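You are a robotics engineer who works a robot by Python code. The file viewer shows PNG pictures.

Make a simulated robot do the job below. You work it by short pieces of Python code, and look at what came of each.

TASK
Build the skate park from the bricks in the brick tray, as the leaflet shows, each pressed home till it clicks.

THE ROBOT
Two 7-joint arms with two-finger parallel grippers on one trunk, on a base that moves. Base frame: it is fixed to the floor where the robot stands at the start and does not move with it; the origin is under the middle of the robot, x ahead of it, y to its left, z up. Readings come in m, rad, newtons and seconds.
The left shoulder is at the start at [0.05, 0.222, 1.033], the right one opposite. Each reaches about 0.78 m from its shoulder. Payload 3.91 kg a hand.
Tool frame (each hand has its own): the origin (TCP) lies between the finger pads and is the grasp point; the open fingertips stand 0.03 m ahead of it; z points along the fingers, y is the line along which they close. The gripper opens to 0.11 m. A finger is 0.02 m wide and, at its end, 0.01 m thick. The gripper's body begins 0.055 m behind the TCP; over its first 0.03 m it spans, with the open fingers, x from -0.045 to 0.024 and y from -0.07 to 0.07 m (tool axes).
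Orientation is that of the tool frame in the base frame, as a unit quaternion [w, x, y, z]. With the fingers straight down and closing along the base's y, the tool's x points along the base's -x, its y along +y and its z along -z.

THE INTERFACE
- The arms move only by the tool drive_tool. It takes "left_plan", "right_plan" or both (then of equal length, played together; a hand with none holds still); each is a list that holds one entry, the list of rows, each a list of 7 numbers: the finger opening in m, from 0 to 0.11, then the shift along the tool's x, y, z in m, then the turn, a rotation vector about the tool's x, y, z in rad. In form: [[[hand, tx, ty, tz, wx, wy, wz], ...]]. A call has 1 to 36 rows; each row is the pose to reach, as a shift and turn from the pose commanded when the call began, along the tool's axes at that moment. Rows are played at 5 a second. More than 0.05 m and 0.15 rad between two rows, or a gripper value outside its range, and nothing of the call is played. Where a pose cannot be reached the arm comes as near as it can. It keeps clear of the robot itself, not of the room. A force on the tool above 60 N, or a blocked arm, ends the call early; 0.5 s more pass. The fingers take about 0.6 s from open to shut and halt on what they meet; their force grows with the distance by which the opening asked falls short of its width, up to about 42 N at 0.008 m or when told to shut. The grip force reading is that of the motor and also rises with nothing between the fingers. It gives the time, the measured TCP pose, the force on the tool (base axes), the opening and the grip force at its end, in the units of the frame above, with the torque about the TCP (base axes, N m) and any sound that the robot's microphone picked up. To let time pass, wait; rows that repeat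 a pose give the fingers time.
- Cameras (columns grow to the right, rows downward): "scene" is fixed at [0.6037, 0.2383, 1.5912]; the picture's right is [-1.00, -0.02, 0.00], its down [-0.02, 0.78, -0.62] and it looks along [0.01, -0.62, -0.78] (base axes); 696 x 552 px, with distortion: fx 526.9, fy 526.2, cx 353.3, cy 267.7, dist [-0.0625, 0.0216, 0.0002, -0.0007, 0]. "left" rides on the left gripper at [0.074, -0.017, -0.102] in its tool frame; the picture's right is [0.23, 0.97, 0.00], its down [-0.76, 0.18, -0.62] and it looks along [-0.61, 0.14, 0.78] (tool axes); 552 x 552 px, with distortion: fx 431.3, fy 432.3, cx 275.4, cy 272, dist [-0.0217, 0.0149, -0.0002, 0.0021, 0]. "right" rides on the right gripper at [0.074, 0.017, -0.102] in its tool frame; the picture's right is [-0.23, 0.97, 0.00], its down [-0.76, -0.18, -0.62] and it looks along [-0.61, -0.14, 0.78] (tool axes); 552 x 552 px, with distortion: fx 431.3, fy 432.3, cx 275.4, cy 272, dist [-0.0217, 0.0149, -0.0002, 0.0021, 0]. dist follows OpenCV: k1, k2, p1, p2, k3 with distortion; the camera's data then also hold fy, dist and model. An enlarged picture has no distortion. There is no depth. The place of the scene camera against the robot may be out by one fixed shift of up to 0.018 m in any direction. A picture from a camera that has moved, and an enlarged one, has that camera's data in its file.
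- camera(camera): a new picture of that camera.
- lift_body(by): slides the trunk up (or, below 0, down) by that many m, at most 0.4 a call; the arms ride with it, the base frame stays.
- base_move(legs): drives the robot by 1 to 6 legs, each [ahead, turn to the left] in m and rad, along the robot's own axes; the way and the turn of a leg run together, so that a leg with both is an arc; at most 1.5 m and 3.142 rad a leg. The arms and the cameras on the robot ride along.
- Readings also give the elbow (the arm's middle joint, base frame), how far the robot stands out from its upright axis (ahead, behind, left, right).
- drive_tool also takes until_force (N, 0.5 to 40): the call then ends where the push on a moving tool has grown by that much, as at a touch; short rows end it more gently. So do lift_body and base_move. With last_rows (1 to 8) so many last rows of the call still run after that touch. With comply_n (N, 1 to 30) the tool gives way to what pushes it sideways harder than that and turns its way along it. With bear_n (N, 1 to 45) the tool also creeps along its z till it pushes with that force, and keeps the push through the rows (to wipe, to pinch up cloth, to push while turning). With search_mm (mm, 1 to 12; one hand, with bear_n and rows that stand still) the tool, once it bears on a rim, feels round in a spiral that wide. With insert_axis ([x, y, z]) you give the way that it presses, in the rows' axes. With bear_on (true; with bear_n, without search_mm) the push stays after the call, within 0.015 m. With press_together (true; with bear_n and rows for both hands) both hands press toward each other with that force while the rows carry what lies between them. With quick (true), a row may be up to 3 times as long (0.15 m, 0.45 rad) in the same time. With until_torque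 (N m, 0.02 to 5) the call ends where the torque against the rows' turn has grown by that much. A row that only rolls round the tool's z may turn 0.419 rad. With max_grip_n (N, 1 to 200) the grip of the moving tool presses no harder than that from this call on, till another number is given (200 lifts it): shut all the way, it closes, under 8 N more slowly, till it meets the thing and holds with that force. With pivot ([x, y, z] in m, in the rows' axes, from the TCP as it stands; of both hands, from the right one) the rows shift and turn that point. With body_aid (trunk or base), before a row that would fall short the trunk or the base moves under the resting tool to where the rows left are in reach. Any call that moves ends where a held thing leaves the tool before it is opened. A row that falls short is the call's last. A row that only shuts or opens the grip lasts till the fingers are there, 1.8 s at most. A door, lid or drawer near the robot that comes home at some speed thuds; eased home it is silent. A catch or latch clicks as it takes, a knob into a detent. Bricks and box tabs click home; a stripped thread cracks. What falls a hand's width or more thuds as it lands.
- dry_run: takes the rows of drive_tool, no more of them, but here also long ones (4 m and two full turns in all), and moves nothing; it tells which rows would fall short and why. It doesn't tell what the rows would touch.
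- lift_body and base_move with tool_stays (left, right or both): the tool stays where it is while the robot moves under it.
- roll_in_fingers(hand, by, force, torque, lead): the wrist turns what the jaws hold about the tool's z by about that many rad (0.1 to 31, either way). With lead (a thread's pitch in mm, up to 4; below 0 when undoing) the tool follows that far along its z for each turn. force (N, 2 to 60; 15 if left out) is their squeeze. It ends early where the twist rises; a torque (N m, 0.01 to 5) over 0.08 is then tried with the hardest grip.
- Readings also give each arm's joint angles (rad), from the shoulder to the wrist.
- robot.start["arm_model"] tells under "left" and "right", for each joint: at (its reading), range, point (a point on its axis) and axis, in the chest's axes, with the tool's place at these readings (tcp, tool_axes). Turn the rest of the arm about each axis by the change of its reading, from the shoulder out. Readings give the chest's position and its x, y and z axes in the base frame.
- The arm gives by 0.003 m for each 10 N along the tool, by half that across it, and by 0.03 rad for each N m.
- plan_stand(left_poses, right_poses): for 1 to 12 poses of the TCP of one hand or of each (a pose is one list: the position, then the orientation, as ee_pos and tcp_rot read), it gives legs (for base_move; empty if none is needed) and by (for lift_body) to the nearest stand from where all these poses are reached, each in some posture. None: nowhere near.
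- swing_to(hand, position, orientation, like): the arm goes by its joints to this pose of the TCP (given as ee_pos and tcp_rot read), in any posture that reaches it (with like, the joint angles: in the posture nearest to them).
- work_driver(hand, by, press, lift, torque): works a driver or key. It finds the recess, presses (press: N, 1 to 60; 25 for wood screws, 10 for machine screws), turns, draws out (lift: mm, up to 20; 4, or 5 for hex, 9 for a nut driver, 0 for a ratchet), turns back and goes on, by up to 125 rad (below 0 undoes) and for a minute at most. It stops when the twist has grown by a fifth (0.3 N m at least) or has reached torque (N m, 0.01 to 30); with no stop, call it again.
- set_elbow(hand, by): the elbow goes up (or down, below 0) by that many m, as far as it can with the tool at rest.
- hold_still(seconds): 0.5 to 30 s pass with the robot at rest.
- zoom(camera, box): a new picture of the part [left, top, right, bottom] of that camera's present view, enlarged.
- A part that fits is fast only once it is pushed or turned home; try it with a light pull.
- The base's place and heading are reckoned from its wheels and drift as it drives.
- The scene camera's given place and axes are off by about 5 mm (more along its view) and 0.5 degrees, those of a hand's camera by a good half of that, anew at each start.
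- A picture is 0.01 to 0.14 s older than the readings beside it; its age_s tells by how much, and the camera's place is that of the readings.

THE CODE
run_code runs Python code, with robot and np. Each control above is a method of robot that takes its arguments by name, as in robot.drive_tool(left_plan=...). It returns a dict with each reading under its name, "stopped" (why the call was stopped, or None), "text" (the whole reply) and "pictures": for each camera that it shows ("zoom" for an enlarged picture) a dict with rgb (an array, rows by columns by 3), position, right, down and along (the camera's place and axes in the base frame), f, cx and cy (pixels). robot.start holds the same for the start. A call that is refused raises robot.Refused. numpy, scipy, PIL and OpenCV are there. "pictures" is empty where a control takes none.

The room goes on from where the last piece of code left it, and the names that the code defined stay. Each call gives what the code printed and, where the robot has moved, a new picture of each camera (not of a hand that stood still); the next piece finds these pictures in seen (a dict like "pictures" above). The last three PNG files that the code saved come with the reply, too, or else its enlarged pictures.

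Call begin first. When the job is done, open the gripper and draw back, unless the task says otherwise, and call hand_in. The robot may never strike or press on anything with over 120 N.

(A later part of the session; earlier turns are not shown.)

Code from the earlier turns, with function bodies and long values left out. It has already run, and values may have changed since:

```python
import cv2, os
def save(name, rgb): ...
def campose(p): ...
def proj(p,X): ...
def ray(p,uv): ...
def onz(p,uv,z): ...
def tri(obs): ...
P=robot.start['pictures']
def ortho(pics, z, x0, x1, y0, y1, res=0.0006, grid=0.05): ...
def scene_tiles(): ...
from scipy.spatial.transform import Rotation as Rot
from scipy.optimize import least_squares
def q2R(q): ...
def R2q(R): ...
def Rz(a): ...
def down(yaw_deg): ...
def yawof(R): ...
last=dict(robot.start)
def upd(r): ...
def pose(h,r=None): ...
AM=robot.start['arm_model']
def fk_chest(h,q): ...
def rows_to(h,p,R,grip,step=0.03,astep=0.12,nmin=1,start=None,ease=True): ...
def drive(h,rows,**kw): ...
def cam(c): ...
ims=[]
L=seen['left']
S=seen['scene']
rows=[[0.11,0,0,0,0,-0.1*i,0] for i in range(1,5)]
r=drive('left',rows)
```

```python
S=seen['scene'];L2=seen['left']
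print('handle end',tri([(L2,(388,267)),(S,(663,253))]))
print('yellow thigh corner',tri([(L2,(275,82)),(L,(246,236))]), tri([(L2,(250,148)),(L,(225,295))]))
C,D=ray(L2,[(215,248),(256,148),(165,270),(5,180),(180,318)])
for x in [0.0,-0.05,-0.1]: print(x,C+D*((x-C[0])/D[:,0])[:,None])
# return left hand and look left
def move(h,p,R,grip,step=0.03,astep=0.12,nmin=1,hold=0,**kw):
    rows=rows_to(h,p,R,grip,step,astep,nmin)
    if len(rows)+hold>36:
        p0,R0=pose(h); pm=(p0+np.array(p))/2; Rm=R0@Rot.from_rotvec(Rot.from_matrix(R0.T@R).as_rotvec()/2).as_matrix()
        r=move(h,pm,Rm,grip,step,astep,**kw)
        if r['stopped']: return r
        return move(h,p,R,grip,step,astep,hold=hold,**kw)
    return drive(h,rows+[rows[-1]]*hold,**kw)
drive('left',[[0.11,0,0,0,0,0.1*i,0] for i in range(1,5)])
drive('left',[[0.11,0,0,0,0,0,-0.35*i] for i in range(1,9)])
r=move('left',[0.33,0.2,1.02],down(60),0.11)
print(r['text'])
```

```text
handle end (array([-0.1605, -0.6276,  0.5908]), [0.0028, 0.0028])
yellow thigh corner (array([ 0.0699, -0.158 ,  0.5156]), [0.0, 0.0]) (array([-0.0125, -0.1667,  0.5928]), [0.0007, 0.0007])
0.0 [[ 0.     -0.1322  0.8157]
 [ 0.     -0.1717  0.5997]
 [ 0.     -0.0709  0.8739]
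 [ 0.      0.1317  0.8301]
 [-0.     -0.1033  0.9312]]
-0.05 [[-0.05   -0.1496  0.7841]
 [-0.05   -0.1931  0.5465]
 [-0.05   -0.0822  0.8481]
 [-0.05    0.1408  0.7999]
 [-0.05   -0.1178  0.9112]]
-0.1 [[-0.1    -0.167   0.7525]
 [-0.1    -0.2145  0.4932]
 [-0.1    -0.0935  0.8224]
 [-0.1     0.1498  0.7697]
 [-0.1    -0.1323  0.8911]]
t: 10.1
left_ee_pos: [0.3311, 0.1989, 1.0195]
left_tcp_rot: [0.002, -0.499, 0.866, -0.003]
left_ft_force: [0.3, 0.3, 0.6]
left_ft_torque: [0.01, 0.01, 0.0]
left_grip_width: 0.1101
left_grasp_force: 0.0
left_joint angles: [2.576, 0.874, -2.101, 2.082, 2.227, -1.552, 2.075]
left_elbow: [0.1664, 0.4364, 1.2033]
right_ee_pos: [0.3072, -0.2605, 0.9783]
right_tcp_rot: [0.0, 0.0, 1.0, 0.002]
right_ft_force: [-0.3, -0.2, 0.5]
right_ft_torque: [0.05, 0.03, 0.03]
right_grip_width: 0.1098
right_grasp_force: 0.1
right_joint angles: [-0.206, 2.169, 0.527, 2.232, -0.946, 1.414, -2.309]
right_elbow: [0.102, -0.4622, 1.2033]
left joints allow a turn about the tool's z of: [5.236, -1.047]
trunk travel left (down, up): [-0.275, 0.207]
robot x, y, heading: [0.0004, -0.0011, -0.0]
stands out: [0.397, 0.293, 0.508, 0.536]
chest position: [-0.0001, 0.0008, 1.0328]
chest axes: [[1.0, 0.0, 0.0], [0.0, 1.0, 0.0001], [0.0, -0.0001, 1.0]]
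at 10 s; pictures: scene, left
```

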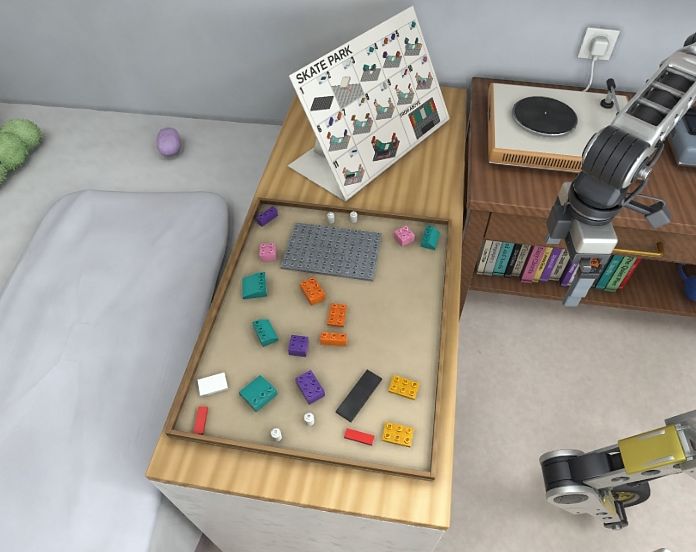

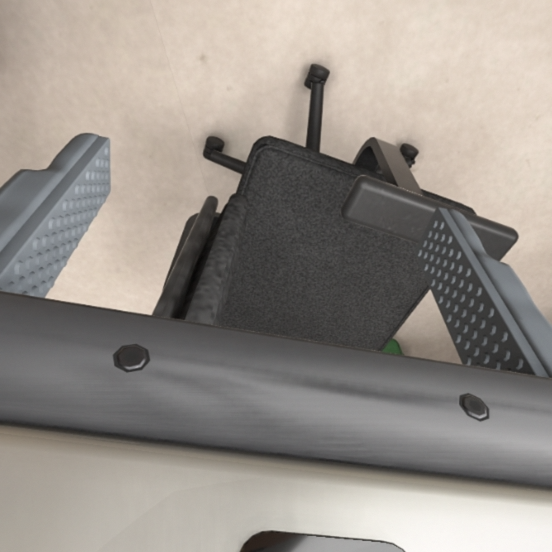

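```python
L3=seen['left']
print('caster',tri([(L3,(318,72)),(P['left'],(450,116))]))
print(onz(L3,[(318,72),(214,147),(409,153)],0.03))
print('seat',onz(L3,[(260,138),(215,320),(430,290)],0.47))
print('arm',onz(L3,[(345,215),(362,177),(518,232)],0.67))
for z in (0.6,0.8,0.9):print('back',onz(L3,[(210,198),(160,310)],z))
# fast IK
def skew(a): return np.array([[0,-a[2],a[1]],[a[2],0,-a[0]],[-a[1],a[0],0]])
KIN={}
for h in AM:
    m=AM[h]; ax=np.array(m['axis'],float); ax/=np.linalg.norm(ax,axis=1)[:,None]
    KIN[h]=dict(ax=ax,pts=np.array(m['point'],float),at=np.array(m['at']),K=[skew(a) for a in ax],p=np.array(m['tcp'],float),R=np.array(m['tool_axes'],float).T,rng=np.array(m['range']))
def fkJ(h,q):
    k=KIN[h];Rc=np.eye(3);t=np.zeros(3);A=[];Pp=[]
    for i in range(7):
        A.append(Rc@k['ax'][i]);Pp.append(Rc@k['pts'][i]+t)
        d=q[i]-k['at'][i];Q=np.eye(3)+np.sin(d)*k['K'][i]+(1-np.cos(d))*k['K'][i]@k['K'][i]
        t=t+Rc@(k['pts'][i]-Q@k['pts'][i]);Rc=Rc@Q
    p=Rc@k['p']+t;R=Rc@k['R'];A=np.array(A);Pp=np.array(Pp)
    return p,R,np.vstack([np.cross(A,p-Pp).T,A.T]),Pp
def ik(h,p,R,q0,it=60,marg=0.08):
    q=np.array(q0,float);rg=KIN[h]['rng']
    for _ in range(it):
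        pc,Rc,J,Pp=fkJ(h,q); e=np.r_[p-pc,0.3*Rot.from_matrix(R@Rc.T).as_rotvec()]
        if np.linalg.norm(e)<3e-4: break
        J=J*np.r_[1,1,1,.3,.3,.3][:,None]
        dq=J.T@np.linalg.solve(J@J.T+4e-4*np.eye(6),e)
        dq*=min(1,0.4/np.abs(dq).max())
        q=np.clip(q+dq,rg[:,0]+marg,rg[:,1]-marg)
    return q,np.linalg.norm(e),Pp
def tochest(p,R,bx,by,th,cz):
    Q=Rz(th); return Q.T@(np.array(p)-[bx,by,cz]),Q.T@R
test=[(0.87,-0.10),(0.86,-0.17),(0.81,-0.57),(0.455,-0.52),(0.54,-0.09),(0.52,-0.17),(0.75,-0.52),(0.58,-0.48),(0.67,-0.58)]
for th in (55,70,82):
  for cz in (1.03,1.12):
    print('th',th,'cz',cz)
    for x,y in test:
        p,R=tochest([x,y,0.77],down(0),0.125,-0.22,np.radians(th),cz)
        best=None
        for q0 in ([-0.2,2.17,0.5,2.2,-0.9,1.4,0],[0,1.5,0,1,0,1,0],[0.5,1.3,1.2,1,0,1.4,0],[1.0,1.0,-1,1,1,-1.4,0],[0,1.6,1.5,1,0,-1.4,0]):
            q,e,Pp=ik('right',p,R,q0)
            if best is None or e<best[1]-1e-3: best=(q,e,Pp[3,2]+cz)
        print('  ',x,y,np.round(best[0],2),round(best[1],3),round(best[2],2))
```

```text
caster (array([0.3441, 0.1216, 0.959 ]), [0.0614, 0.0614])
[[0.2946 0.4102 0.03  ]
 [0.5999 0.5095 0.03  ]
 [0.1114 0.6765 0.03  ]]
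seat [[0.408  0.3636 0.47  ]
 [0.6241 0.7107 0.47  ]
 [0.182  0.757  0.47  ]]
arm [[0.3089 0.4122 0.67  ]
 [0.2805 0.3687 0.67  ]
 [0.1081 0.4987 0.67  ]]
back [[0.4793 0.3762 0.6   ]
 [0.6401 0.5462 0.6   ]]
back [[0.4132 0.2813 0.8   ]
 [0.5122 0.386  0.8   ]]
back [[0.3801 0.2338 0.9   ]
 [0.4482 0.3059 0.9   ]]
th 55 cz 1.03
   0.87 -0.1 [ 1.37  0.83 -1.38  0.5  -1.67  1.47 -2.52] 0.0 0.99
   0.86 -0.17 [ 1.26  1.13 -1.31  0.89 -1.66  1.47 -2.43] 0.0 0.99
   0.81 -0.57 [1.08 0.99 1.72 0.88 1.94 1.6  2.22] 0.0 0.96
   0.455 -0.52 [1.17 0.77 2.04 2.38 1.9  1.65 0.9 ] 0.0 0.94
   0.54 -0.09 [-0.91  2.21  0.5   2.18 -1.53  0.94 -1.15] 0.0 1.13
   0.52 -0.17 [-0.65  1.86  0.23  2.43 -1.75  1.12 -1.15] 0.002 1.09
   0.75 -0.52 [1.16 0.7  1.7  1.41 1.9  1.65 1.98] 0.0 0.94
   0.58 -0.48 [-1.01  0.39  1.35  2.17 -1.99  1.86 -2.76] 0.0 0.89
   0.67 -0.58 [1.21 0.82 1.82 1.6  1.81 1.59 1.66] 0.0 0.96
th 55 cz 1.12
   0.87 -0.1 [ 1.22  0.63 -1.27  0.14 -1.7   1.29 -2.7 ] 0.007 1.04
   0.86 -0.17 [ 1.07  1.   -1.27  0.69 -1.64  1.29 -2.52] 0.0 1.04
   0.81 -0.57 [0.83 1.   2.02 0.68 1.96 1.4  2.3 ] 0.0 1.02
   0.455 -0.52 [-0.76 -0.22  1.44  2.24 -2.39  1.81  2.92] 0.0 0.91
   0.54 -0.09 [ 0.3   0.91 -0.61  2.05 -2.23  1.68 -1.43] 0.0 0.94
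   0.52 -0.17 [-1.07  2.16  0.22  2.29 -2.05  0.72 -0.85] 0.001 1.18
   0.75 -0.52 [-1.07  0.99  0.94  1.29  1.36 -1.31  0.21] 0.0 1.04
   0.58 -0.48 [-1.07  0.38  1.06  2.04 -2.12  1.53 -2.77] 0.0 0.98
   0.67 -0.58 [1.08 0.81 2.11 1.47 1.89 1.38 1.69] 0.0 1.02
th 70 cz 1.03
   0.87 -0.1 [ 0.6   1.22 -0.3   0.9  -2.    1.63 -2.44] 0.0 0.95
   0.86 -0.17 [-0.15  1.32  0.3   1.1  -1.85  1.59 -2.45] 0.0 0.96
   0.81 -0.57 [1.36 1.51 2.13 0.69 1.31 1.35 2.19] 0.0 1.02
   0.455 -0.52 [1.07 1.3  2.25 2.21 1.79 1.49 0.8 ] 0.0 0.99
   0.54 -0.09 [-0.52  1.27  0.34  2.37 -1.89  1.63 -1.25] 0.0 0.95
   0.52 -0.17 [-0.76  0.75  0.71  2.43  1.08 -1.93  1.59] 0.062 0.87
   0.75 -0.52 [1.21 1.14 1.94 1.32 1.71 1.49 1.87] 0.0 0.98
   0.58 -0.48 [1.5  1.   1.85 2.07 1.71 1.39 1.27] 0.0 1.01
   0.67 -0.58 [1.74 1.34 1.68 1.45 1.49 1.3  1.59] 0.0 1.04
th 70 cz 1.12
   0.87 -0.1 [ 0.57  1.09 -0.36  0.71 -2.04  1.43 -2.53] 0.0 1.01
   0.86 -0.17 [ 0.04  1.19  0.04  0.95 -1.92  1.41 -2.51] 0.0 1.01
   0.81 -0.57 [1.99 1.8  2.47 0.39 0.29 1.1  2.47] 0.0 1.07
   0.455 -0.52 [1.24 1.48 2.49 2.08 1.91 1.09 0.71] 0.0 1.1
   0.54 -0.09 [-0.93  1.81  0.17  2.23 -1.98  0.89 -0.98] 0.0 1.15
   0.52 -0.17 [-1.06  1.05  0.45  2.41 -2.25  1.35 -1.38] 0.0 1.04
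   0.75 -0.52 [1.42 1.29 2.25 1.19 1.39 1.06 1.92] 0.0 1.1
   0.58 -0.48 [1.59 1.15 2.13 1.95 1.8  1.03 1.21] 0.0 1.11
   0.67 -0.58 [ 1.27  2.39 -2.38  1.32  2.26 -0.72 -0.27] 0.0 1.17
th 82 cz 1.03
   0.87 -0.1 [-0.45  1.25  0.74  1.01 -1.96  1.63 -2.47] 0.0 0.95
   0.86 -0.17 [-0.7   1.08  1.11  1.15 -2.05  1.71 -2.56] 0.0 0.93
   0.81 -0.57 [1.75 2.06 1.93 0.14 1.07 1.41 2.4 ] 0.004 0.99
   0.455 -0.52 [0.97 1.78 2.49 2.03 1.61 1.23 0.81] 0.0 1.06
   0.54 -0.09 [-0.81  0.78  0.83  2.43 -2.02  1.88 -1.47] 0.017 0.88
   0.52 -0.17 [-0.98  0.35  1.05  2.43  1.05 -1.93  1.35] 0.085 0.87
   0.75 -0.52 [ 1.17  2.49 -2.22  1.14  2.35 -0.99 -0.27] 0.0 1.11
   0.58 -0.48 [1.18 1.35 2.13 1.93 1.71 1.43 1.26] 0.0 1.0
   0.67 -0.58 [ 1.01  2.49 -2.49  1.25  2.78 -0.82 -0.66] 0.043 1.14
th 82 cz 1.12
   0.87 -0.1 [-0.24  1.19  0.37  0.84 -1.92  1.4  -2.53] 0.0 1.01
   0.86 -0.17 [-0.59  1.05  0.81  1.   -2.01  1.46 -2.6 ] 0.0 1.0
   0.81 -0.57 [2.   2.14 2.46 0.11 0.31 1.23 2.45] 0.019 1.04
   0.455 -0.52 [1.29 1.92 2.49 1.91 1.71 0.93 0.74] 0.0 1.14
   0.54 -0.09 [-1.07  0.97  0.57  2.32 -2.17  1.37 -1.36] 0.0 1.03
   0.52 -0.17 [-1.07  0.38  0.7   2.43 -2.37  1.56 -1.8 ] 0.011 0.98
   0.75 -0.52 [ 1.44  2.39 -2.45  0.99  2.32 -0.88 -0.3 ] 0.0 1.13
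   0.58 -0.48 [1.42 1.5  2.27 1.81 1.72 1.05 1.22] 0.0 1.11
   0.67 -0.58 [1.4  1.9  2.49 1.1  1.11 0.94 1.74] 0.0 1.12
at 10 s; pictures: none, as the robot has not moved
```

```python
print(onz(P['right'],[(0,207),(275,183),(440,168),(550,155)],0.735))
print(onz(L,[(343,0),(552,222)],0.735))
print(onz(P['left'],[(320,113),(120,0)],0.735))
r=upd(robot.base_move(legs=[[0,np.radians(-70)],[0.27,0]]))
print(r['text'])
```

```text
[[ 0.3687 -0.537   0.735 ]
 [ 0.404  -0.2839  0.735 ]
 [ 0.4226 -0.1421  0.735 ]
 [ 0.4316 -0.0513  0.735 ]]
[[ 0.4581 -0.0423  0.735 ]
 [ 0.4151 -0.3878  0.735 ]]
[[ 0.4598  0.0466  0.735 ]
 [ 0.4061 -0.1498  0.735 ]]
t: 15.2
left_ee_pos: [0.3735, -0.5145, 1.019]
left_tcp_rot: [0.0, 0.111, 0.994, -0.002]
left_ft_force: [-0.1, 0.6, 0.1]
left_ft_torque: [0.0, -0.01, 0.02]
left_grip_width: 0.1101
left_grasp_force: 0.0
left_joint angles: [2.573, 0.873, -2.1, 2.079, 2.225, -1.553, 2.073]
left_elbow: [0.5494, -0.2883, 1.2007]
right_ee_pos: [-0.073, -0.6317, 0.9788]
right_tcp_rot: [0.0, 0.591, 0.807, 0.0]
right_ft_force: [-0.3, 0.9, -0.2]
right_ft_torque: [-0.01, -0.01, 0.01]
right_grip_width: 0.1098
right_grasp_force: 0.1
right_joint angles: [-0.206, 2.169, 0.529, 2.232, -0.946, 1.414, -2.307]
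right_elbow: [-0.3292, -0.4965, 1.2045]
trunk travel left (down, up): [-0.275, 0.207]
robot x, y, heading: [0.0824, -0.2567, -1.267]
stands out: [0.397, 0.293, 0.508, 0.536]
chest position: [0.0829, -0.2593, 1.0339]
chest axes: [[0.3021, -0.9533, 0.0002], [0.9533, 0.3021, 0.0], [-0.0001, 0.0002, 1.0]]
at 15 s; pictures: scene, right, left
```

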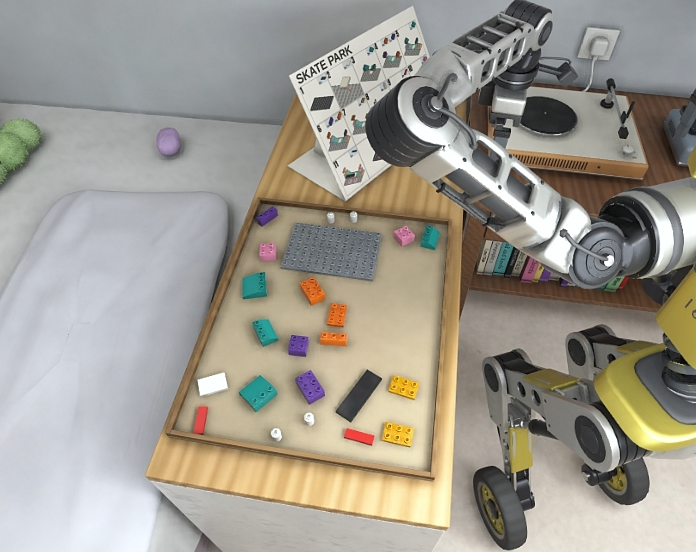

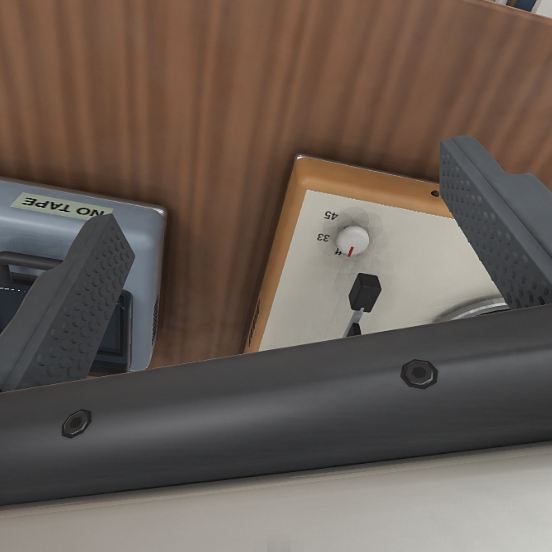

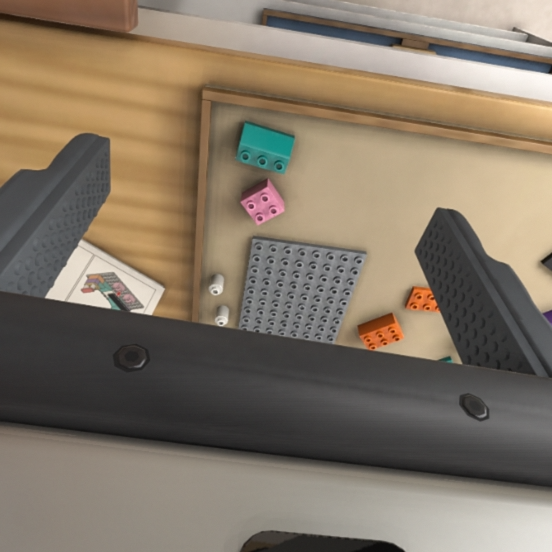

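```python
S=seen['scene']
print(onz(S,[(493,508),(615,480)],0.1))
r=upd(robot.base_move(legs=[[0,np.radians(55)+1.267]]))
print(r['stopped'],r['robot x, y, heading'])
r=upd(robot.base_move(legs=[[0.05,0]]))
print(r['text'])
```

```text
[[ 0.2368 -0.1324  0.1   ]
 [-0.116  -0.2094  0.1   ]]
None [0.0833, -0.2589, 1.023]
t: 21.9
left_ee_pos: [0.1089, 0.1704, 1.0184]
left_tcp_rot: [-0.001, 0.859, -0.512, 0.0]
left_ft_force: [0.0, 0.4, 0.2]
left_ft_torque: [-0.02, 0.0, -0.02]
left_grip_width: 0.1101
left_grasp_force: 0.1
left_joint angles: [2.573, 0.874, -2.1, 2.082, 2.225, -1.555, 2.075]
left_elbow: [-0.1796, 0.1551, 1.1993]
right_ee_pos: [0.492, -0.0882, 0.9779]
right_tcp_rot: [0.001, -0.491, 0.871, 0.0]
right_ft_force: [-0.3, 0.4, -0.5]
right_ft_torque: [-0.01, -0.05, -0.02]
right_grip_width: 0.1098
right_grasp_force: 0.1
right_joint angles: [-0.206, 2.171, 0.529, 2.232, -0.946, 1.412, -2.307]
right_elbow: [0.5594, -0.3669, 1.2035]
trunk travel left (down, up): [-0.275, 0.207]
robot x, y, heading: [0.1075, -0.2133, 1.025]
stands out: [0.397, 0.293, 0.508, 0.536]
chest position: [0.1096, -0.2163, 1.0334]
chest axes: [[0.518, 0.8554, -0.0004], [-0.8554, 0.518, 0.0], [0.0002, 0.0003, 1.0]]
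at 22 s; pictures: scene, right, left
```

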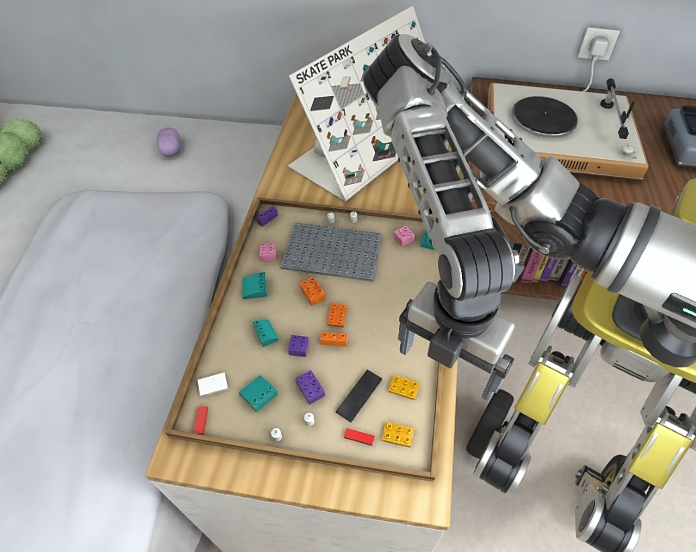

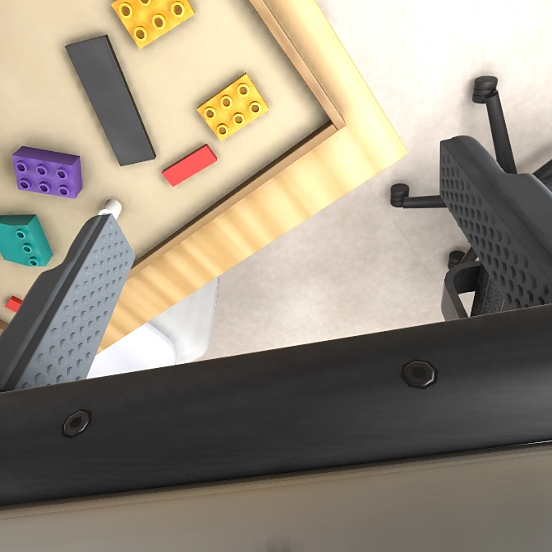

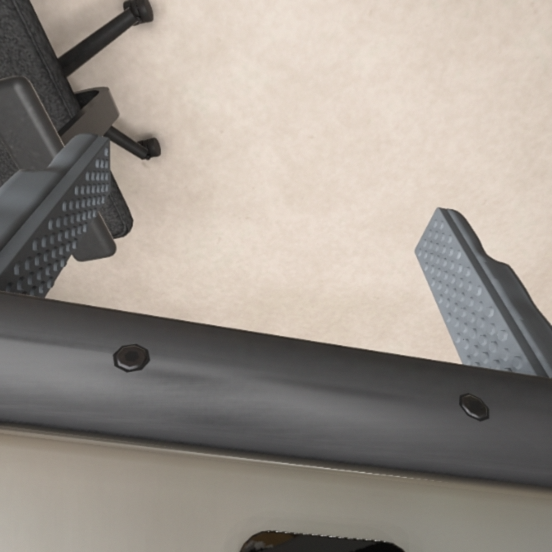

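```python
H='right'
def dry(p,R,h='right'):
    rows=rows_to(h,p,R,0.05,step=0.06,astep=0.25,ease=False)
    return robot.dry_run(**{h+'_plan':[rows]})['text']
for x,y in test:
    print(x,y,[dry([x,y,0.77],down(a))[:150] for a in (0,)])
for a in (-8,82,-98,172):
    print(a,dry([0.66,-0.49,0.8],down(a)))
r=move(H,[0.64,-0.47,0.90],down(-8),0.11)
print(r['text'])
```

```text
0.87 -0.1 ['right hand would fall short: row 8 (row 8: joint 1 at its end (1 is at the shoulder); short by 0.033 m and 0.087 rad; another posture of the arm reach']
0.86 -0.17 ['every row is in reach']
0.81 -0.57 ['right hand would fall short: row 9, 10, 11 (row 9: joint 7 at its end (1 is at the shoulder); short by 0.01 m and 0.0 rad; another posture of the arm ']
0.455 -0.52 ['right hand would fall short: row 2, 3, 4, 5, 6, 7, 8, 9 (row 2: joint 4 at its end (1 is at the shoulder); short by 0.014 m and 0.035 rad; another pos']
0.54 -0.09 ['every row is in reach']
0.52 -0.17 ['every row is in reach']
0.75 -0.52 ['every row is in reach']
0.58 -0.48 ['right hand would fall short: row 3, 4, 5 (row 3: joint 4 at its end (1 is at the shoulder); short by 0.019 m and 0.035 rad; another posture of the arm']
0.67 -0.58 ['right hand would fall short: row 10 (row 10: joint 7 at its end (1 is at the shoulder); short by 0.03 m and 0.035 rad; another posture of the arm reac']
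-8 every row is in reach
82 right hand would fall short: row 4, 5, 6, 7, 8 (row 4: joint 6, 7 at its end (1 is at the shoulder); short by 0.016 m and 0.017 rad; another posture of the arm reaches the last pose; with body_aid the robot looks for a place from which the rows are in reach)
-98 every row is in reach
172 right hand would fall short: row 3, 4, 5, 6, 7, 8 (row 3: joint 6, 7 at its end (1 is at the shoulder); short by 0.039 m and 0.157 rad; another posture of the arm reaches the last pose; with body_aid the robot looks for a place from which the rows are in reach)
t: 26.9
left_ee_pos: [0.1088, 0.1704, 1.0185]
left_tcp_rot: [-0.001, 0.859, -0.512, 0.0]
left_ft_force: [0.0, 0.2, 0.1]
left_ft_torque: [-0.01, 0.0, 0.01]
left_grip_width: 0.1101
left_grasp_force: 0.1
left_joint angles: [2.574, 0.874, -2.098, 2.079, 2.227, -1.557, 2.073]
left_elbow: [-0.1785, 0.1573, 1.1983]
right_ee_pos: [0.6381, -0.4711, 0.9007]
right_tcp_rot: [0.001, 0.069, 0.998, 0.001]
right_ft_force: [0.1, -0.7, -1.2]
right_ft_torque: [0.02, 0.02, -0.02]
right_grip_width: 0.1098
right_grasp_force: 0.1
right_joint angles: [1.314, 2.531, -1.374, 1.929, -1.358, 1.541, -2.562]
right_elbow: [0.3692, -0.5722, 1.096]
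right joints allow a turn about the tool's z of: [5.585, -0.349]
trunk travel left (down, up): [-0.275, 0.207]
robot x, y, heading: [0.1076, -0.2131, 1.025]
stands out: [0.397, 0.293, 0.508, 0.632]
chest position: [0.1093, -0.2153, 1.0317]
chest axes: [[0.518, 0.8554, 0.0], [-0.8554, 0.518, 0.0], [0.0, 0.0, 1.0]]
at 27 s; pictures: scene, right
```

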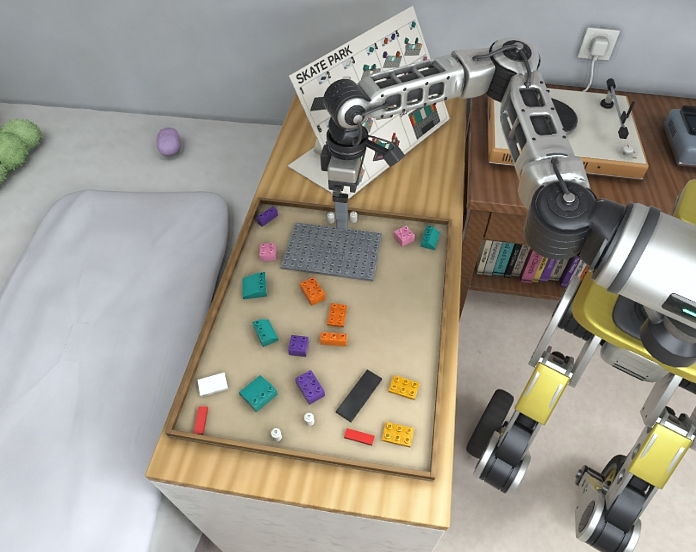

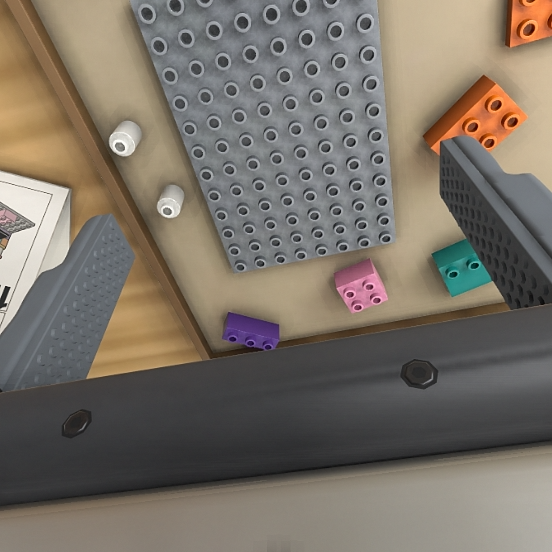

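```python
def zoom(c,box): return robot.zoom(camera=c,box=[float(b) for b in box])['pictures']['zoom']
z=zoom('right',[130,0,410,280]); print({k:v for k,v in z.items() if k!='rgb'},z['rgb'].shape); save('a.png',z['rgb'])
z2=zoom('right',[200,60,300,160]); save('b.png',z2['rgb'])
print({k:v for k,v in seen['right'].items() if k!='rgb'})
```

```text
{'position': array([ 0.5675, -0.4446,  1.0026]), 'right': array([0.3577, 0.9338, 0.0004]), 'down': array([ 0.7293, -0.2796,  0.6244]), 'along': array([ 0.5832, -0.223 , -0.7811]), 'f': 844.2, 'cx': 287.9, 'cy': 535.9, 'age_s': 0.042} (552, 552, 3)
{'position': array([ 0.5675, -0.4446,  1.0026]), 'right': array([0.3577, 0.9338, 0.0004]), 'down': array([ 0.7293, -0.2796,  0.6244]), 'along': array([ 0.5832, -0.223 , -0.7811]), 'f': 431.3, 'cx': 275.4, 'cy': 272.0, 'fy': 432.3, 'dist': array([-0.0217,  0.0149, -0.0002,  0.0021,  0.    ]), 'model': 'radial', 'age_s': 0.042}
at 27 s; pictures: a.png, b.png
```

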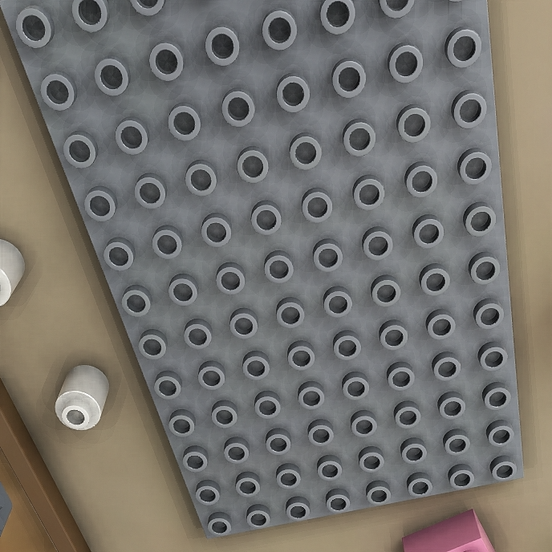

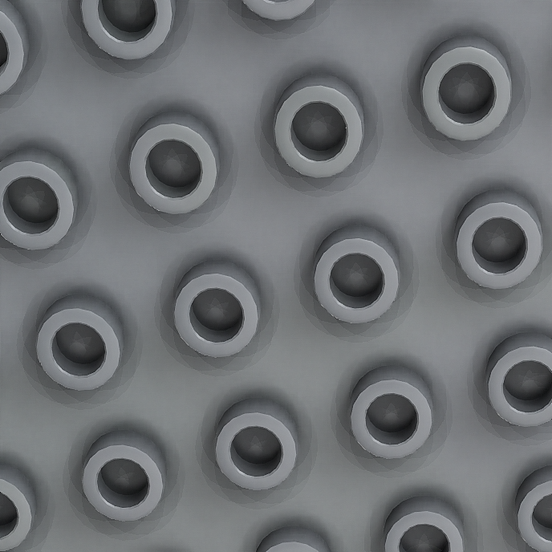

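```python
from scipy.ndimage import map_coordinates, gaussian_filter
PIT=0.016
p0_,R0_=np.array(robot.start['right_ee_pos']),None
_c=robot.start['pictures']['right']
# nominal camera in tool frame
_rt=np.array([-0.2284,0.9736,0.0]);_al=np.array([-0.6069,-0.1424,0.7819])
_rt/=np.linalg.norm(_rt);_al-=_rt*(_al@_rt);_al/=np.linalg.norm(_al)
RN=np.stack([_rt,np.cross(_al,_rt),_al],1); TN=np.array([0.0743,0.0172,-0.1024])
for p,r_ in ((_c,robot.start),(seen['right'],last)):
    C,Rc=campose(p); pt,Rt=pose('right',r_); print(Rt.T@(C-pt), '\n',(Rt.T@Rc).T)
def ringfit(img,pj,c,ex,ey,ri=0.0030,ro=0.0047,srch=0.003,res=0.0001,sign=1):
    """img gray float; pj projects 3D->px; returns 3D centre in plane, score"""
    n=int((ro+srch+0.0008)/res); g=np.arange(-n,n+1)*res
    A,B=np.meshgrid(g,g); X=c+A.reshape(-1,1)*ex+B.reshape(-1,1)*ey
    uv=pj(X).reshape(2*n+1,2*n+1,2).astype(np.float32)
    h,w=img.shape
    m=int((ro+0.0008)/res)
    core=uv[n-m:n+m+1,n-m:n+m+1]
    if core[...,0].min()<1 or core[...,1].min()<1 or core[...,0].max()>w-2 or core[...,1].max()>h-2: return None
    pat=cv2.remap(img,uv[...,0],uv[...,1],cv2.INTER_CUBIC,borderMode=cv2.BORDER_REPLICATE)
    gg=np.arange(-m,m+1)*res; rr=np.hypot(*np.meshgrid(gg,gg)); s=0.00022
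    T=((rr-ri)/s*np.exp(-0.5*((rr-ri)/s)**2)/ri-0.6*(rr-ro)/s*np.exp(-0.5*((rr-ro)/s)**2)/ro)*sign
    T-=T.mean()
    M=cv2.matchTemplate(pat,T.astype(np.float32),cv2.TM_CCOEFF_NORMED)
    j,i=np.unravel_index(M.argmax(),M.shape)
    if min(i,j)==0 or i==M.shape[1]-1 or j==M.shape[0]-1: return None
    di=0.5*(M[j,i-1]-M[j,i+1])/(M[j,i-1]-2*M[j,i]+M[j,i+1]); dj=0.5*(M[j-1,i]-M[j+1,i])/(M[j-1,i]-2*M[j,i]+M[j+1,i])
    return c+(i+di+m-n)*res*ex+(j+dj+m-n)*res*ey, float(M[j,i])
def gray(p): return cv2.cvtColor(np.ascontiguousarray(p['rgb']),cv2.COLOR_RGB2GRAY).astype(np.float32)
GRID=np.array([[(a-5.5)*PIT,(b-3.5)*PIT,0] for a in range(12) for b in range(8)])
def gi(a,b): return a*8+b
K=np.array([[z['f'],0,z['cx']],[0,z['f'],z['cy']],[0,0,1]])
ok,rv,tv=cv2.solvePnP(GRID[[gi(11,0),gi(11,7),gi(1,7),gi(0,0),gi(5,3)]],np.float64([[218,524],[504,470],[463,47],[33,27],[277,268]]),K,None,flags=cv2.SOLVEPNP_IPPE)
print(cv2.projectPoints(GRID[[gi(11,0),gi(11,7),gi(1,7),gi(0,0),gi(5,3)]],rv,tv,K,None)[0].reshape(-1,2))
C,Rc=campose(z); print(C+Rc@tv.ravel(), Rc@cv2.Rodrigues(rv)[0])
```

```text
[ 0.0743  0.0171 -0.1029] 
 [[-0.2284  0.9736  0.0013]
 [-0.7613 -0.1777 -0.6236]
 [-0.6069 -0.1434  0.7817]]
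[ 0.0734  0.0167 -0.102 ] 
 [[-0.2258  0.9741  0.0021]
 [-0.762  -0.1752 -0.6234]
 [-0.6069 -0.1423  0.7819]]
[[218.9523 506.5563]
 [500.1697 481.3763]
 [472.4099  17.4479]
 [ 27.0918  44.1164]
 [277.9964 285.6714]]
[ 0.6728 -0.4779  0.7461] [[ 0.9787  0.1564  0.133 ]
 [-0.1355  0.9788 -0.1534]
 [-0.1542  0.1321  0.9792]]
at 27 s; pictures: none, as the robot has not moved
```

```python
ids=[gi(11,0),gi(11,7),gi(2,7),gi(0,0)]
ok,rv,tv=cv2.solvePnP(GRID[ids],np.float64([[218,524],[504,470],[463,47],[33,27]]),K,None,flags=cv2.SOLVEPNP_IPPE)
C,Rc=campose(z); PLp=C+Rc@tv.ravel(); PLR=Rc@cv2.Rodrigues(rv)[0]; print(PLp,PLR)
def detect(p,pts,R,srch=0.003,thr=0.55,img=None,**kw):
    img=gray(p) if img is None else img
    out=[]
    for k,c in enumerate(pts):
        o=ringfit(img,lambda X:proj(p,X),c,R[:,0],R[:,1],srch=srch,**kw)
        if o and o[1]>thr: out.append((k,proj(p,o[0])[0],o[1],o[0]))
    return out
for ri,ro in [(0.0028,0.0047),(0.0029,0.0047),(0.003,0.0047),(0.0031,0.0047),(0.003,0.0048),(0.003,0.0046),(0.003,0.0045)]:
    d=detect(z2,PLp+GRID@PLR.T,PLR,ri=ri,ro=ro); print(ri,ro,len(d),np.mean([x[2] for x in d]))
d=detect(z,PLp+GRID@PLR.T,PLR); print(len(d),np.round([x[2] for x in d],2))
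ids=[x[0] for x in d];uv=np.array([x[1] for x in d])
ok,rv,tv=cv2.solvePnP(GRID[ids],uv,K,None,rv,tv,True)
print(np.std(cv2.projectPoints(GRID[ids],rv,tv,K,None)[0].reshape(-1,2)-uv,0))
PLp=C+Rc@tv.ravel(); PLR=Rc@cv2.Rodrigues(rv)[0]; print(PLp,PLR)
```

```text
[ 0.6699 -0.4768  0.7393] [[ 0.9914  0.13    0.0164]
 [-0.1298  0.9915 -0.0059]
 [-0.0171  0.0037  0.9998]]
numpy/_core/fromnumeric.py:3860: RuntimeWarning: Mean of empty slice.
  return _methods._mean(a, axis=axis, dtype=dtype,
numpy/_core/_methods.py:144: RuntimeWarning: invalid value encountered in scalar divide
  ret = ret.dtype.type(ret / rcount)
0.0028 0.0047 0 nan
0.0029 0.0047 0 nan
0.003 0.0047 7 0.5614979863166809
0.0031 0.0047 0 nan
0.003 0.0048 0 nan
0.003 0.0046 9 0.5696843465169271
0.003 0.0045 7 0.5601009981972831
58 [0.63 0.63 0.6  0.6  0.64 0.64 0.63 0.61 0.61 0.62 0.59 0.56 0.65 0.64 0.64 0.61 0.6  0.6  0.58 0.55 0.65 0.63 0.63 0.61 0.61 0.59 0.57 0.62 0.62 0.62 0.61
 0.58 0.57 0.56 0.61 0.6  0.6  0.58 0.58 0.56 0.55 0.59 0.61 0.58 0.58 0.57 0.56 0.58 0.59 0.57 0.56 0.56 0.57 0.57 0.56 0.55 0.56 0.55]
[0.0231 0.0354]
[ 0.6702 -0.4767  0.7395] [[ 0.9914  0.1303  0.0093]
 [-0.1303  0.9914  0.006 ]
 [-0.0085 -0.0072  0.9999]]
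at 27 s; pictures: none, as the robot has not moved
```

```python
def wrap(a): return (a+180)%360-180
def shoulder():
    A=np.array(last['chest axes']).T
    return np.array(last['chest position'])+A@np.array([0.05,-0.2222,0])
def plan_rows(p,R,grip,step=0.03,astep=0.14,dyaw=None,nmin=1):
    p0,R0=pose(H); p=np.array(p,float)
    y0,y1=yawof(R0),yawof(R); d=wrap(y1-y0)
    sh=shoulder(); daz=wrap(np.degrees(np.arctan2(*(p-sh)[[1,0]])-np.arctan2(*(p0-sh)[[1,0]])))
    j7=last['right_joint angles'][6]
    if dyaw is None:
        if abs(d)>3 or abs(daz)>3:
            d=min([d,d-360,d+360],key=lambda dd:abs(j7-np.radians(dd-daz)))
    else: d=dyaw
    T0=Rz(-np.radians(y0))@R0; T1=Rz(-np.radians(y1))@R; wt=Rot.from_matrix(T0.T@T1).as_rotvec()
    pure=np.linalg.norm(wt)<0.02 and np.linalg.norm(p-p0)<0.003
    ang=np.hypot(np.radians(d),np.linalg.norm(wt))
    n=int(max(nmin,np.ceil(1.5*np.linalg.norm(p-p0)/step),np.ceil((1.25 if ang>1.5 else 1.5)*ang/astep)))
    s=np.arange(1,n+1)/n
    s=(3*s**2-2*s**3) if ang<=1.5 else 0.5*s+0.5*(3*s**2-2*s**3)
    return [(p0+(p-p0)*t, Rz(np.radians(y0+d*t))@T0@Rot.from_rotvec(wt*t).as_matrix()) for t in s]
def rel_rows(poses,grip,start):
    p0,R0=start; out=[];prev=np.zeros(3)
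    for p,R in poses:
        w=Rot.from_matrix(R0.T@R).as_rotvec(); a=np.linalg.norm(w)
        if a>1e-6:
            w2=w*(a-2*np.pi)/a
            if np.linalg.norm(w2-prev)<np.linalg.norm(w-prev): w=w2
        prev=w
        out.append([float(grip)]+[float(v) for v in R0.T@(p-p0)]+[float(v) for v in w])
    return out
def goto(p,R,grip,step=0.03,astep=0.14,dyaw=None,check=True,nmin=1,hold=0,**kw):
    ps=plan_rows(p,R,grip,step,astep,dyaw,nmin); st=pose(H)
    if check and len(ps)>3:
        k=int(np.ceil(len(ps)/24)); sub=ps[k-1::k]
        if len(ps)%k: sub=sub+[ps[-1]]
        t=robot.dry_run(right_plan=[rel_rows(sub,grip,st)])['text']
        if 'every row is in reach' not in t:
            raise RuntimeError('dry: '+t)
    ps=ps+[ps[-1]]*hold
    nch=int(np.ceil(len(ps)/26)); m=int(np.ceil(len(ps)/nch))
    for i in range(0,len(ps),m):
        ch=ps[i:i+m]; r=drive(H,rel_rows(ch,grip,st),**kw); st=ch[-1]
        if r['stopped']: break
    return r
def view_plate(box=None):
    p=cam('right') if box is None else zoom('right',box)
    return p
CAL=[]
def calview():
    z=zoom('right',[100,0,440,340])
    CAL.append((z,dict(last))); return z
calview()
def tilt(R,ax,ay): return R@Rot.from_rotvec([np.radians(ax),np.radians(ay),0]).as_matrix()
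for p,R in [([0.64,-0.47,0.82],down(-8)),([0.70,-0.48,0.81],down(-8)),([0.66,-0.47,0.83],tilt(down(-40),0,15)),([0.66,-0.48,0.83],down(-98)),([0.66,-0.47,0.85],tilt(down(-120),12,0)),([0.68,-0.47,0.82],down(-188)),([0.62,-0.47,0.81],down(-188))]:
    r=goto(p,R,0.11); z=calview(); print(r['right_ee_pos'],r['right_joint angles'],r['right_elbow'],r['chest position'])
save('a.png',np.vstack([np.hstack([c[0]['rgb'][::2,::2] for c in CAL[:4]]),np.hstack([c[0]['rgb'][::2,::2] for c in CAL[4:8]])]))
```

```text
[0.641, -0.4697, 0.8185] [1.395, 2.48, -1.653, 1.934, -1.506, 1.342, -2.536] [0.3829, -0.5808, 1.0719] [0.1105, -0.2156, 1.035]
[0.6992, -0.4795, 0.8101] [1.412, 2.299, -1.662, 1.667, -1.48, 1.36, -2.627] [0.432, -0.5659, 1.0616] [0.1085, -0.2159, 1.0332]
[0.6604, -0.469, 0.8298] [1.393, 2.339, -1.63, 1.635, -1.237, 1.518, -2.154] [0.4225, -0.569, 1.0651] [0.1086, -0.2159, 1.0334]
[0.6603, -0.4801, 0.8308] [1.234, 2.443, -1.599, 1.854, -1.393, 1.262, -1.031] [0.3979, -0.5684, 1.1051] [0.1086, -0.2159, 1.0328]
[0.6585, -0.4722, 0.8511] [1.201, 2.358, -1.546, 1.679, -1.168, 1.45, -0.759] [0.4209, -0.5624, 1.1071] [0.1101, -0.2154, 1.0342]
[0.6805, -0.4698, 0.8185] [1.042, 2.344, -1.592, 1.775, -1.264, 1.115, 0.515] [0.4347, -0.5475, 1.1311] [0.1102, -0.2153, 1.0339]
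[0.6224, -0.4693, 0.8093] [1.025, 2.498, -1.674, 2.004, -1.319, 1.007, 0.576] [0.3915, -0.553, 1.1487] [0.1102, -0.2154, 1.0339]
at 40 s; pictures: scene, right, a.png
```

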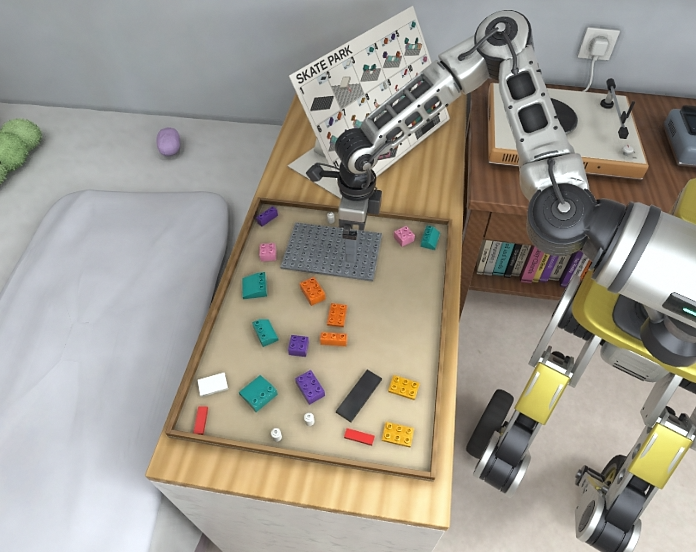

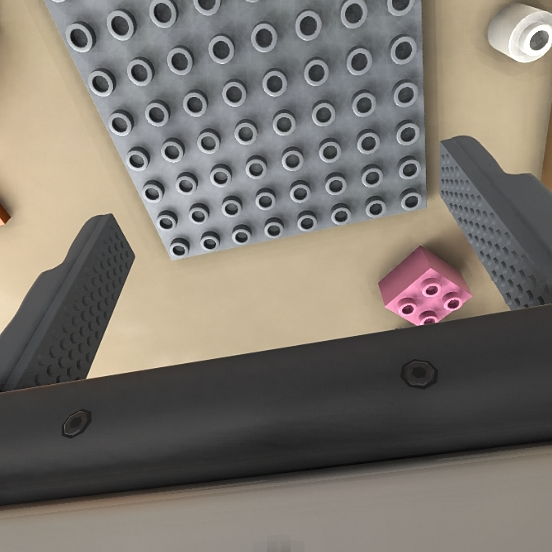

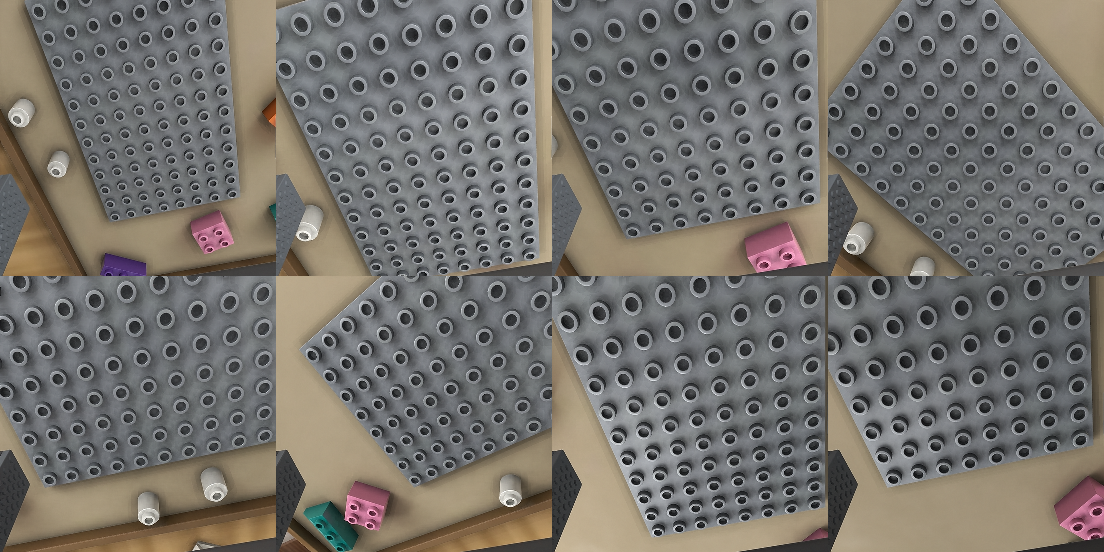

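```python
def Kof(p): return np.array([[p['f'],0,p['cx']],[0,p.get('fy',p['f']),p['cy']],[0,0,1]])
def orth(R):
    u,s,v=np.linalg.svd(R); return u@v
def withpose(p,C,R):
    q=dict(p); q['position']=C;q['right']=R[:,0];q['down']=R[:,1];q['along']=R[:,2]; return q
def pnp_plate(p,Pp,PR,srch=0.007,thr=0.45,pts=GRID,verbose=False):
    """returns plate pose in the camera frame"""
    img=gray(p); C,Rc=campose(p);Rc=orth(Rc)
    for it,s in enumerate((srch,0.0015)):
        d=detect(p,Pp+pts@PR.T,PR,srch=s,thr=thr,img=img,res=0.00015 if it==0 else 0.0001)
        ids=np.array([x[0] for x in d]);uv=np.array([x[1] for x in d])
        x0=np.r_[Rot.from_matrix(Rc.T@PR).as_rotvec(),Rc.T@(Pp-C)]
        Kk=Kof(p);dist=np.array(p.get('dist',np.zeros(5)),float)
        f=lambda x,m: (cv2.projectPoints(pts[ids[m]],x[:3],x[3:],Kk,dist)[0].reshape(-1,2)-uv[m]).ravel()
        m=np.ones(len(ids),bool)
        x=least_squares(f,x0,args=(m,),loss='cauchy',f_scale=1.0,x_scale=[1,1,1,.1,.1,.1]).x
        e=np.linalg.norm(f(x,m).reshape(-1,2),axis=1); m=e<max(0.3,3*np.median(e))
        x=least_squares(f,x,args=(m,),x_scale=[1,1,1,.1,.1,.1]).x
        Rcp=Rot.from_rotvec(x[:3]).as_matrix(); Pp=C+Rc@x[3:];PR=Rc@Rcp
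    return x[3:],Rcp,int(m.sum()),float(np.sqrt(np.mean(f(x,m)**2))),Pp,PR
OBS=[]
for z,rd in CAL:
    t,Rcp,n,e,Pp,PR=pnp_plate(z,PLp,PLR); OBS.append((campose(z)[0],orth(campose(z)[1]),t,Rcp))
    print(n,round(e,3),Pp,np.degrees(Rot.from_matrix(PR).as_rotvec()))
def hres(x):
    dR=Rot.from_rotvec(x[:3]).as_matrix();dt=x[3:6];PR=Rot.from_rotvec(x[6:9]).as_matrix();Pp=x[9:12]
    out=[]
    for C,Rc,t,Rcp in OBS:
        out.append(np.r_[(C+Rc@(dt+dR@t)-Pp)*1000, Rot.from_matrix(Rc@dR@Rcp@PR.T).as_rotvec()*200])
    return np.concatenate(out)
s=least_squares(hres,np.r_[np.zeros(6),Rot.from_matrix(PLR).as_rotvec(),PLp],x_scale=0.01)
print(np.degrees(s.x[:3]),s.x[3:6]*1000,np.degrees(s.x[6:9]),s.x[9:]); print(hres(s.x).reshape(-1,6))
```

```text
85 0.031 [ 0.6702 -0.4767  0.7395] [-0.3589  0.4968 -7.4851]
81 0.035 [ 0.6713 -0.4759  0.74  ] [-0.3288  0.4594 -7.6164]
58 0.036 [ 0.6706 -0.477   0.7415] [-0.3026  0.5721 -7.5894]
74 0.034 [ 0.6701 -0.4754  0.7409] [ 0.0896  0.5276 -7.5092]
61 0.033 [ 0.6724 -0.4737  0.7401] [ 0.5177  0.2393 -7.5916]
55 0.033 [ 0.6732 -0.473   0.7402] [ 0.6058  0.0554 -7.6096]
67 0.04 [ 0.6745 -0.4752  0.7396] [ 0.215  -0.5701 -7.582 ]
38 0.036 [ 0.675  -0.4754  0.7412] [ 0.2781 -0.5199 -7.5698]
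[-0.4315  0.1703  0.4794] [ 0.2813  0.8706 -0.5254] [-0.0374 -0.0214 -7.8335] [ 0.6729 -0.476   0.7418]
[[ 0.1272  0.0304 -0.5291 -0.1264 -0.0661  0.2776]
 [ 0.4507  0.4853 -0.0564 -0.0323 -0.2047 -0.1792]
 [-0.2635 -0.3137  0.9356  0.076   0.1822 -0.0962]
 [-0.4969 -0.477   0.3626  0.0408 -0.046  -0.0637]
 [ 0.2055  0.0607 -0.2371  0.0577 -0.1068 -0.1028]
 [ 0.3034  0.2232 -0.2381 -0.009   0.1268  0.2426]
 [-0.4356  0.2385 -0.6404 -0.1276 -0.0252 -0.0583]
 [ 0.1092 -0.2473  0.4028  0.1209  0.1398 -0.0199]]
at 40 s; pictures: none, as the robot has not moved
```

```python
dRc=Rot.from_rotvec(s.x[:3]).as_matrix();dtc=s.x[3:6].copy()
PLp=s.x[9:12].copy(); PLyaw=np.degrees(s.x[8]); PLR=Rz(s.x[8])
Ts=[];Rs=[]
for z,rd in CAL:
    C,Rc=campose(z); pt,Rt=pose('right',rd); Ts.append(Rt.T@(C-pt)); Rs.append(Rt.T@Rc)
print(np.array(Ts)*1000); print(np.mean(Ts,0)*1000, orth(np.mean(Rs,0)).T)
r=robot.camera(camera='right'); print(r.keys(), r['text'])
print(r['pictures']['right']['position'],CAL[-1][0]['position'])
r=upd(robot.hold_still(seconds=0.5)); print(r['right_ee_pos'],r['right_tcp_rot'],cam('right')['position'])
r=upd(robot.hold_still(seconds=0.5)); print(r['right_ee_pos'],r['right_tcp_rot'],cam('right')['position'])
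```

```text
[[  73.3859   16.7494 -102.0009]
 [  72.58     16.6561 -101.7427]
 [  72.6118   15.9299 -102.792 ]
 [  72.7608   15.521  -102.3975]
 [  72.6705   16.2759 -102.0607]
 [  74.3387   17.091  -100.8503]
 [  73.5525   17.1956 -101.8897]
 [  73.2943   17.7423 -103.    ]]
[  73.1493   16.6451 -102.0917] [[-0.227   0.9739  0.0005]
 [-0.762  -0.1772 -0.6229]
 [-0.6065 -0.1418  0.7823]]
dict_keys(['stopped', 'text', 'taken', 'pictures']) taken
[ 0.6925 -0.4971  0.9123] [ 0.6925 -0.4971  0.9123]
[0.6225, -0.4695, 0.8093] [0.0, 0.997, -0.071, -0.001] [ 0.6928 -0.4974  0.9122]
[0.6226, -0.4695, 0.8093] [0.0, 0.997, -0.071, -0.001] [ 0.6929 -0.4974  0.9122]
at 41 s; pictures: scene
```

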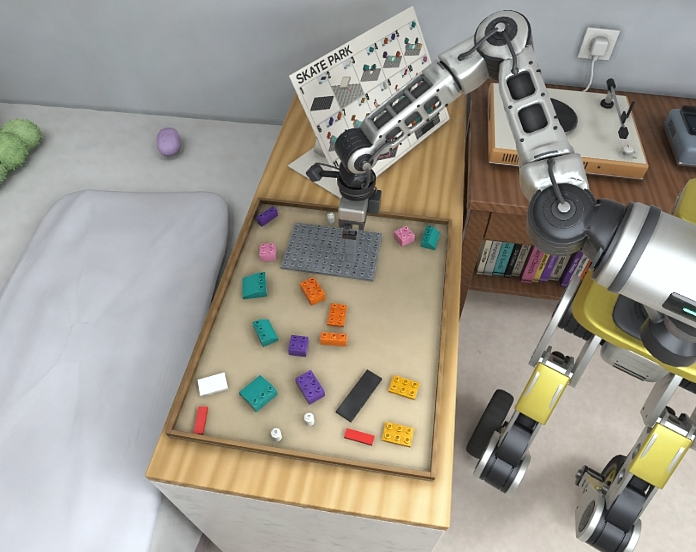

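```python
RN=orth(np.mean(Rs,0)); TN=np.array([0.0737,0.0168,-0.1022])
RCT=RN@dRc; TCT=TN+RN@dtc     # true camera in the tool frame
print(TCT,RCT.T)
def fixcam(p):
    C,Rc=campose(p);Rc=orth(Rc)
    return withpose(p,C+Rc@dtc,Rc@dRc)
def toolcam(p): return withpose(p,TCT,RCT)
def tool_by_plate(z=None,pts=GRID,srch=0.004):
    """tool pose in the plate frame"""
    z=z or zoom('right',[100,0,440,340])
    t,Rcp,n,e,_,_=pnp_plate(fixcam(z),PLp,PLR,srch=srch,pts=pts)
    Cp=-Rcp.T@t; Rc=Rcp.T; Rt=Rc@RCT.T; return Cp-Rt@TCT,Rt,n,e
def rep():
    p,R,n,e=tool_by_plate(); print(np.round(p*1000,2),np.round(np.degrees(Rot.from_matrix(R@down(180).T).as_rotvec()),3),n,round(e,3),last['right_ee_pos'],last['t'])
rep()
for d in ([1,0,0],[1,0,0],[-1,0,0],[0,0.5,0],[0,0.5,0],[0,-0.3,0],[0,0,10],[0,0,-10]):
    drive(H,[[0.11]+[v/1000 for v in d]+[0,0,0]]*2); print(d,end=' '); rep()
upd(robot.hold_still(seconds=1)); rep()
FI=[]
for g in (0.08,0.048,0.016,0.0):
    r=drive(H,[[g,0,0,0,0,0,0]]*4); FI.append((zoom('right',[130,60,430,360]),r['right_grip_width'],r['right_grasp_force'])); print(FI[-1][1:]); 
save('a.png',np.vstack([np.hstack([f[0]['rgb'] for f in FI[:2]]),np.hstack([f[0]['rgb'] for f in FI[2:]])]))
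```

```text
[ 0.0733  0.017  -0.1032] [[-0.2315  0.9728 -0.007 ]
 [-0.7555 -0.1843 -0.6287]
 [-0.6129 -0.1403  0.7776]]
[-51.18  -1.06  67.84] [-0.033  0.076 -0.354] 38 0.031 [0.6226, -0.4695, 0.8093] 40.7
[1, 0, 0] [-51.19  -1.01  67.83] [-0.034  0.068 -0.347] 38 0.031 [0.6226, -0.4694, 0.8093] 41.1
[1, 0, 0] [-50.02  -1.94  67.82] [-0.048  0.091 -0.368] 37 0.033 [0.6236, -0.4704, 0.8089] 41.6
[-1, 0, 0] [-50.03  -1.76  67.79] [-0.036  0.07  -0.347] 38 0.03 [0.6236, -0.4702, 0.8088] 42.1
[0, 0.5, 0] [-51.1   -1.79  68.83] [-0.042  0.074 -0.337] 37 0.034 [0.622, -0.4694, 0.8102] 42.6
[0, 0.5, 0] [-51.04  -1.96  68.81] [-0.052  0.075 -0.355] 37 0.029 [0.622, -0.4696, 0.8102] 43.1
[0, -0.3, 0] [-51.01  -1.92  68.79] [-0.049  0.083 -0.352] 37 0.031 [0.6221, -0.4696, 0.8102] 43.6
[0, 0, 10] [-52.58  -2.55  59.09] [-0.039  0.09  -0.371] 36 0.036 [0.6209, -0.4701, 0.8013] 44.2
[0, 0, -10] [-52.54  -2.22  69.12] [-0.015  0.035 -0.352] 37 0.027 [0.621, -0.4702, 0.8113] 44.9
[-52.67  -2.38  69.05] [-0.048  0.076 -0.356] 37 0.03 [0.6209, -0.4703, 0.8113] 45.9
(0.08, 0.1)
(0.0481, 0.1)
(0.016, 0.0)
(0.0001, 32.6)
at 51 s; pictures: scene, right, a.png
```

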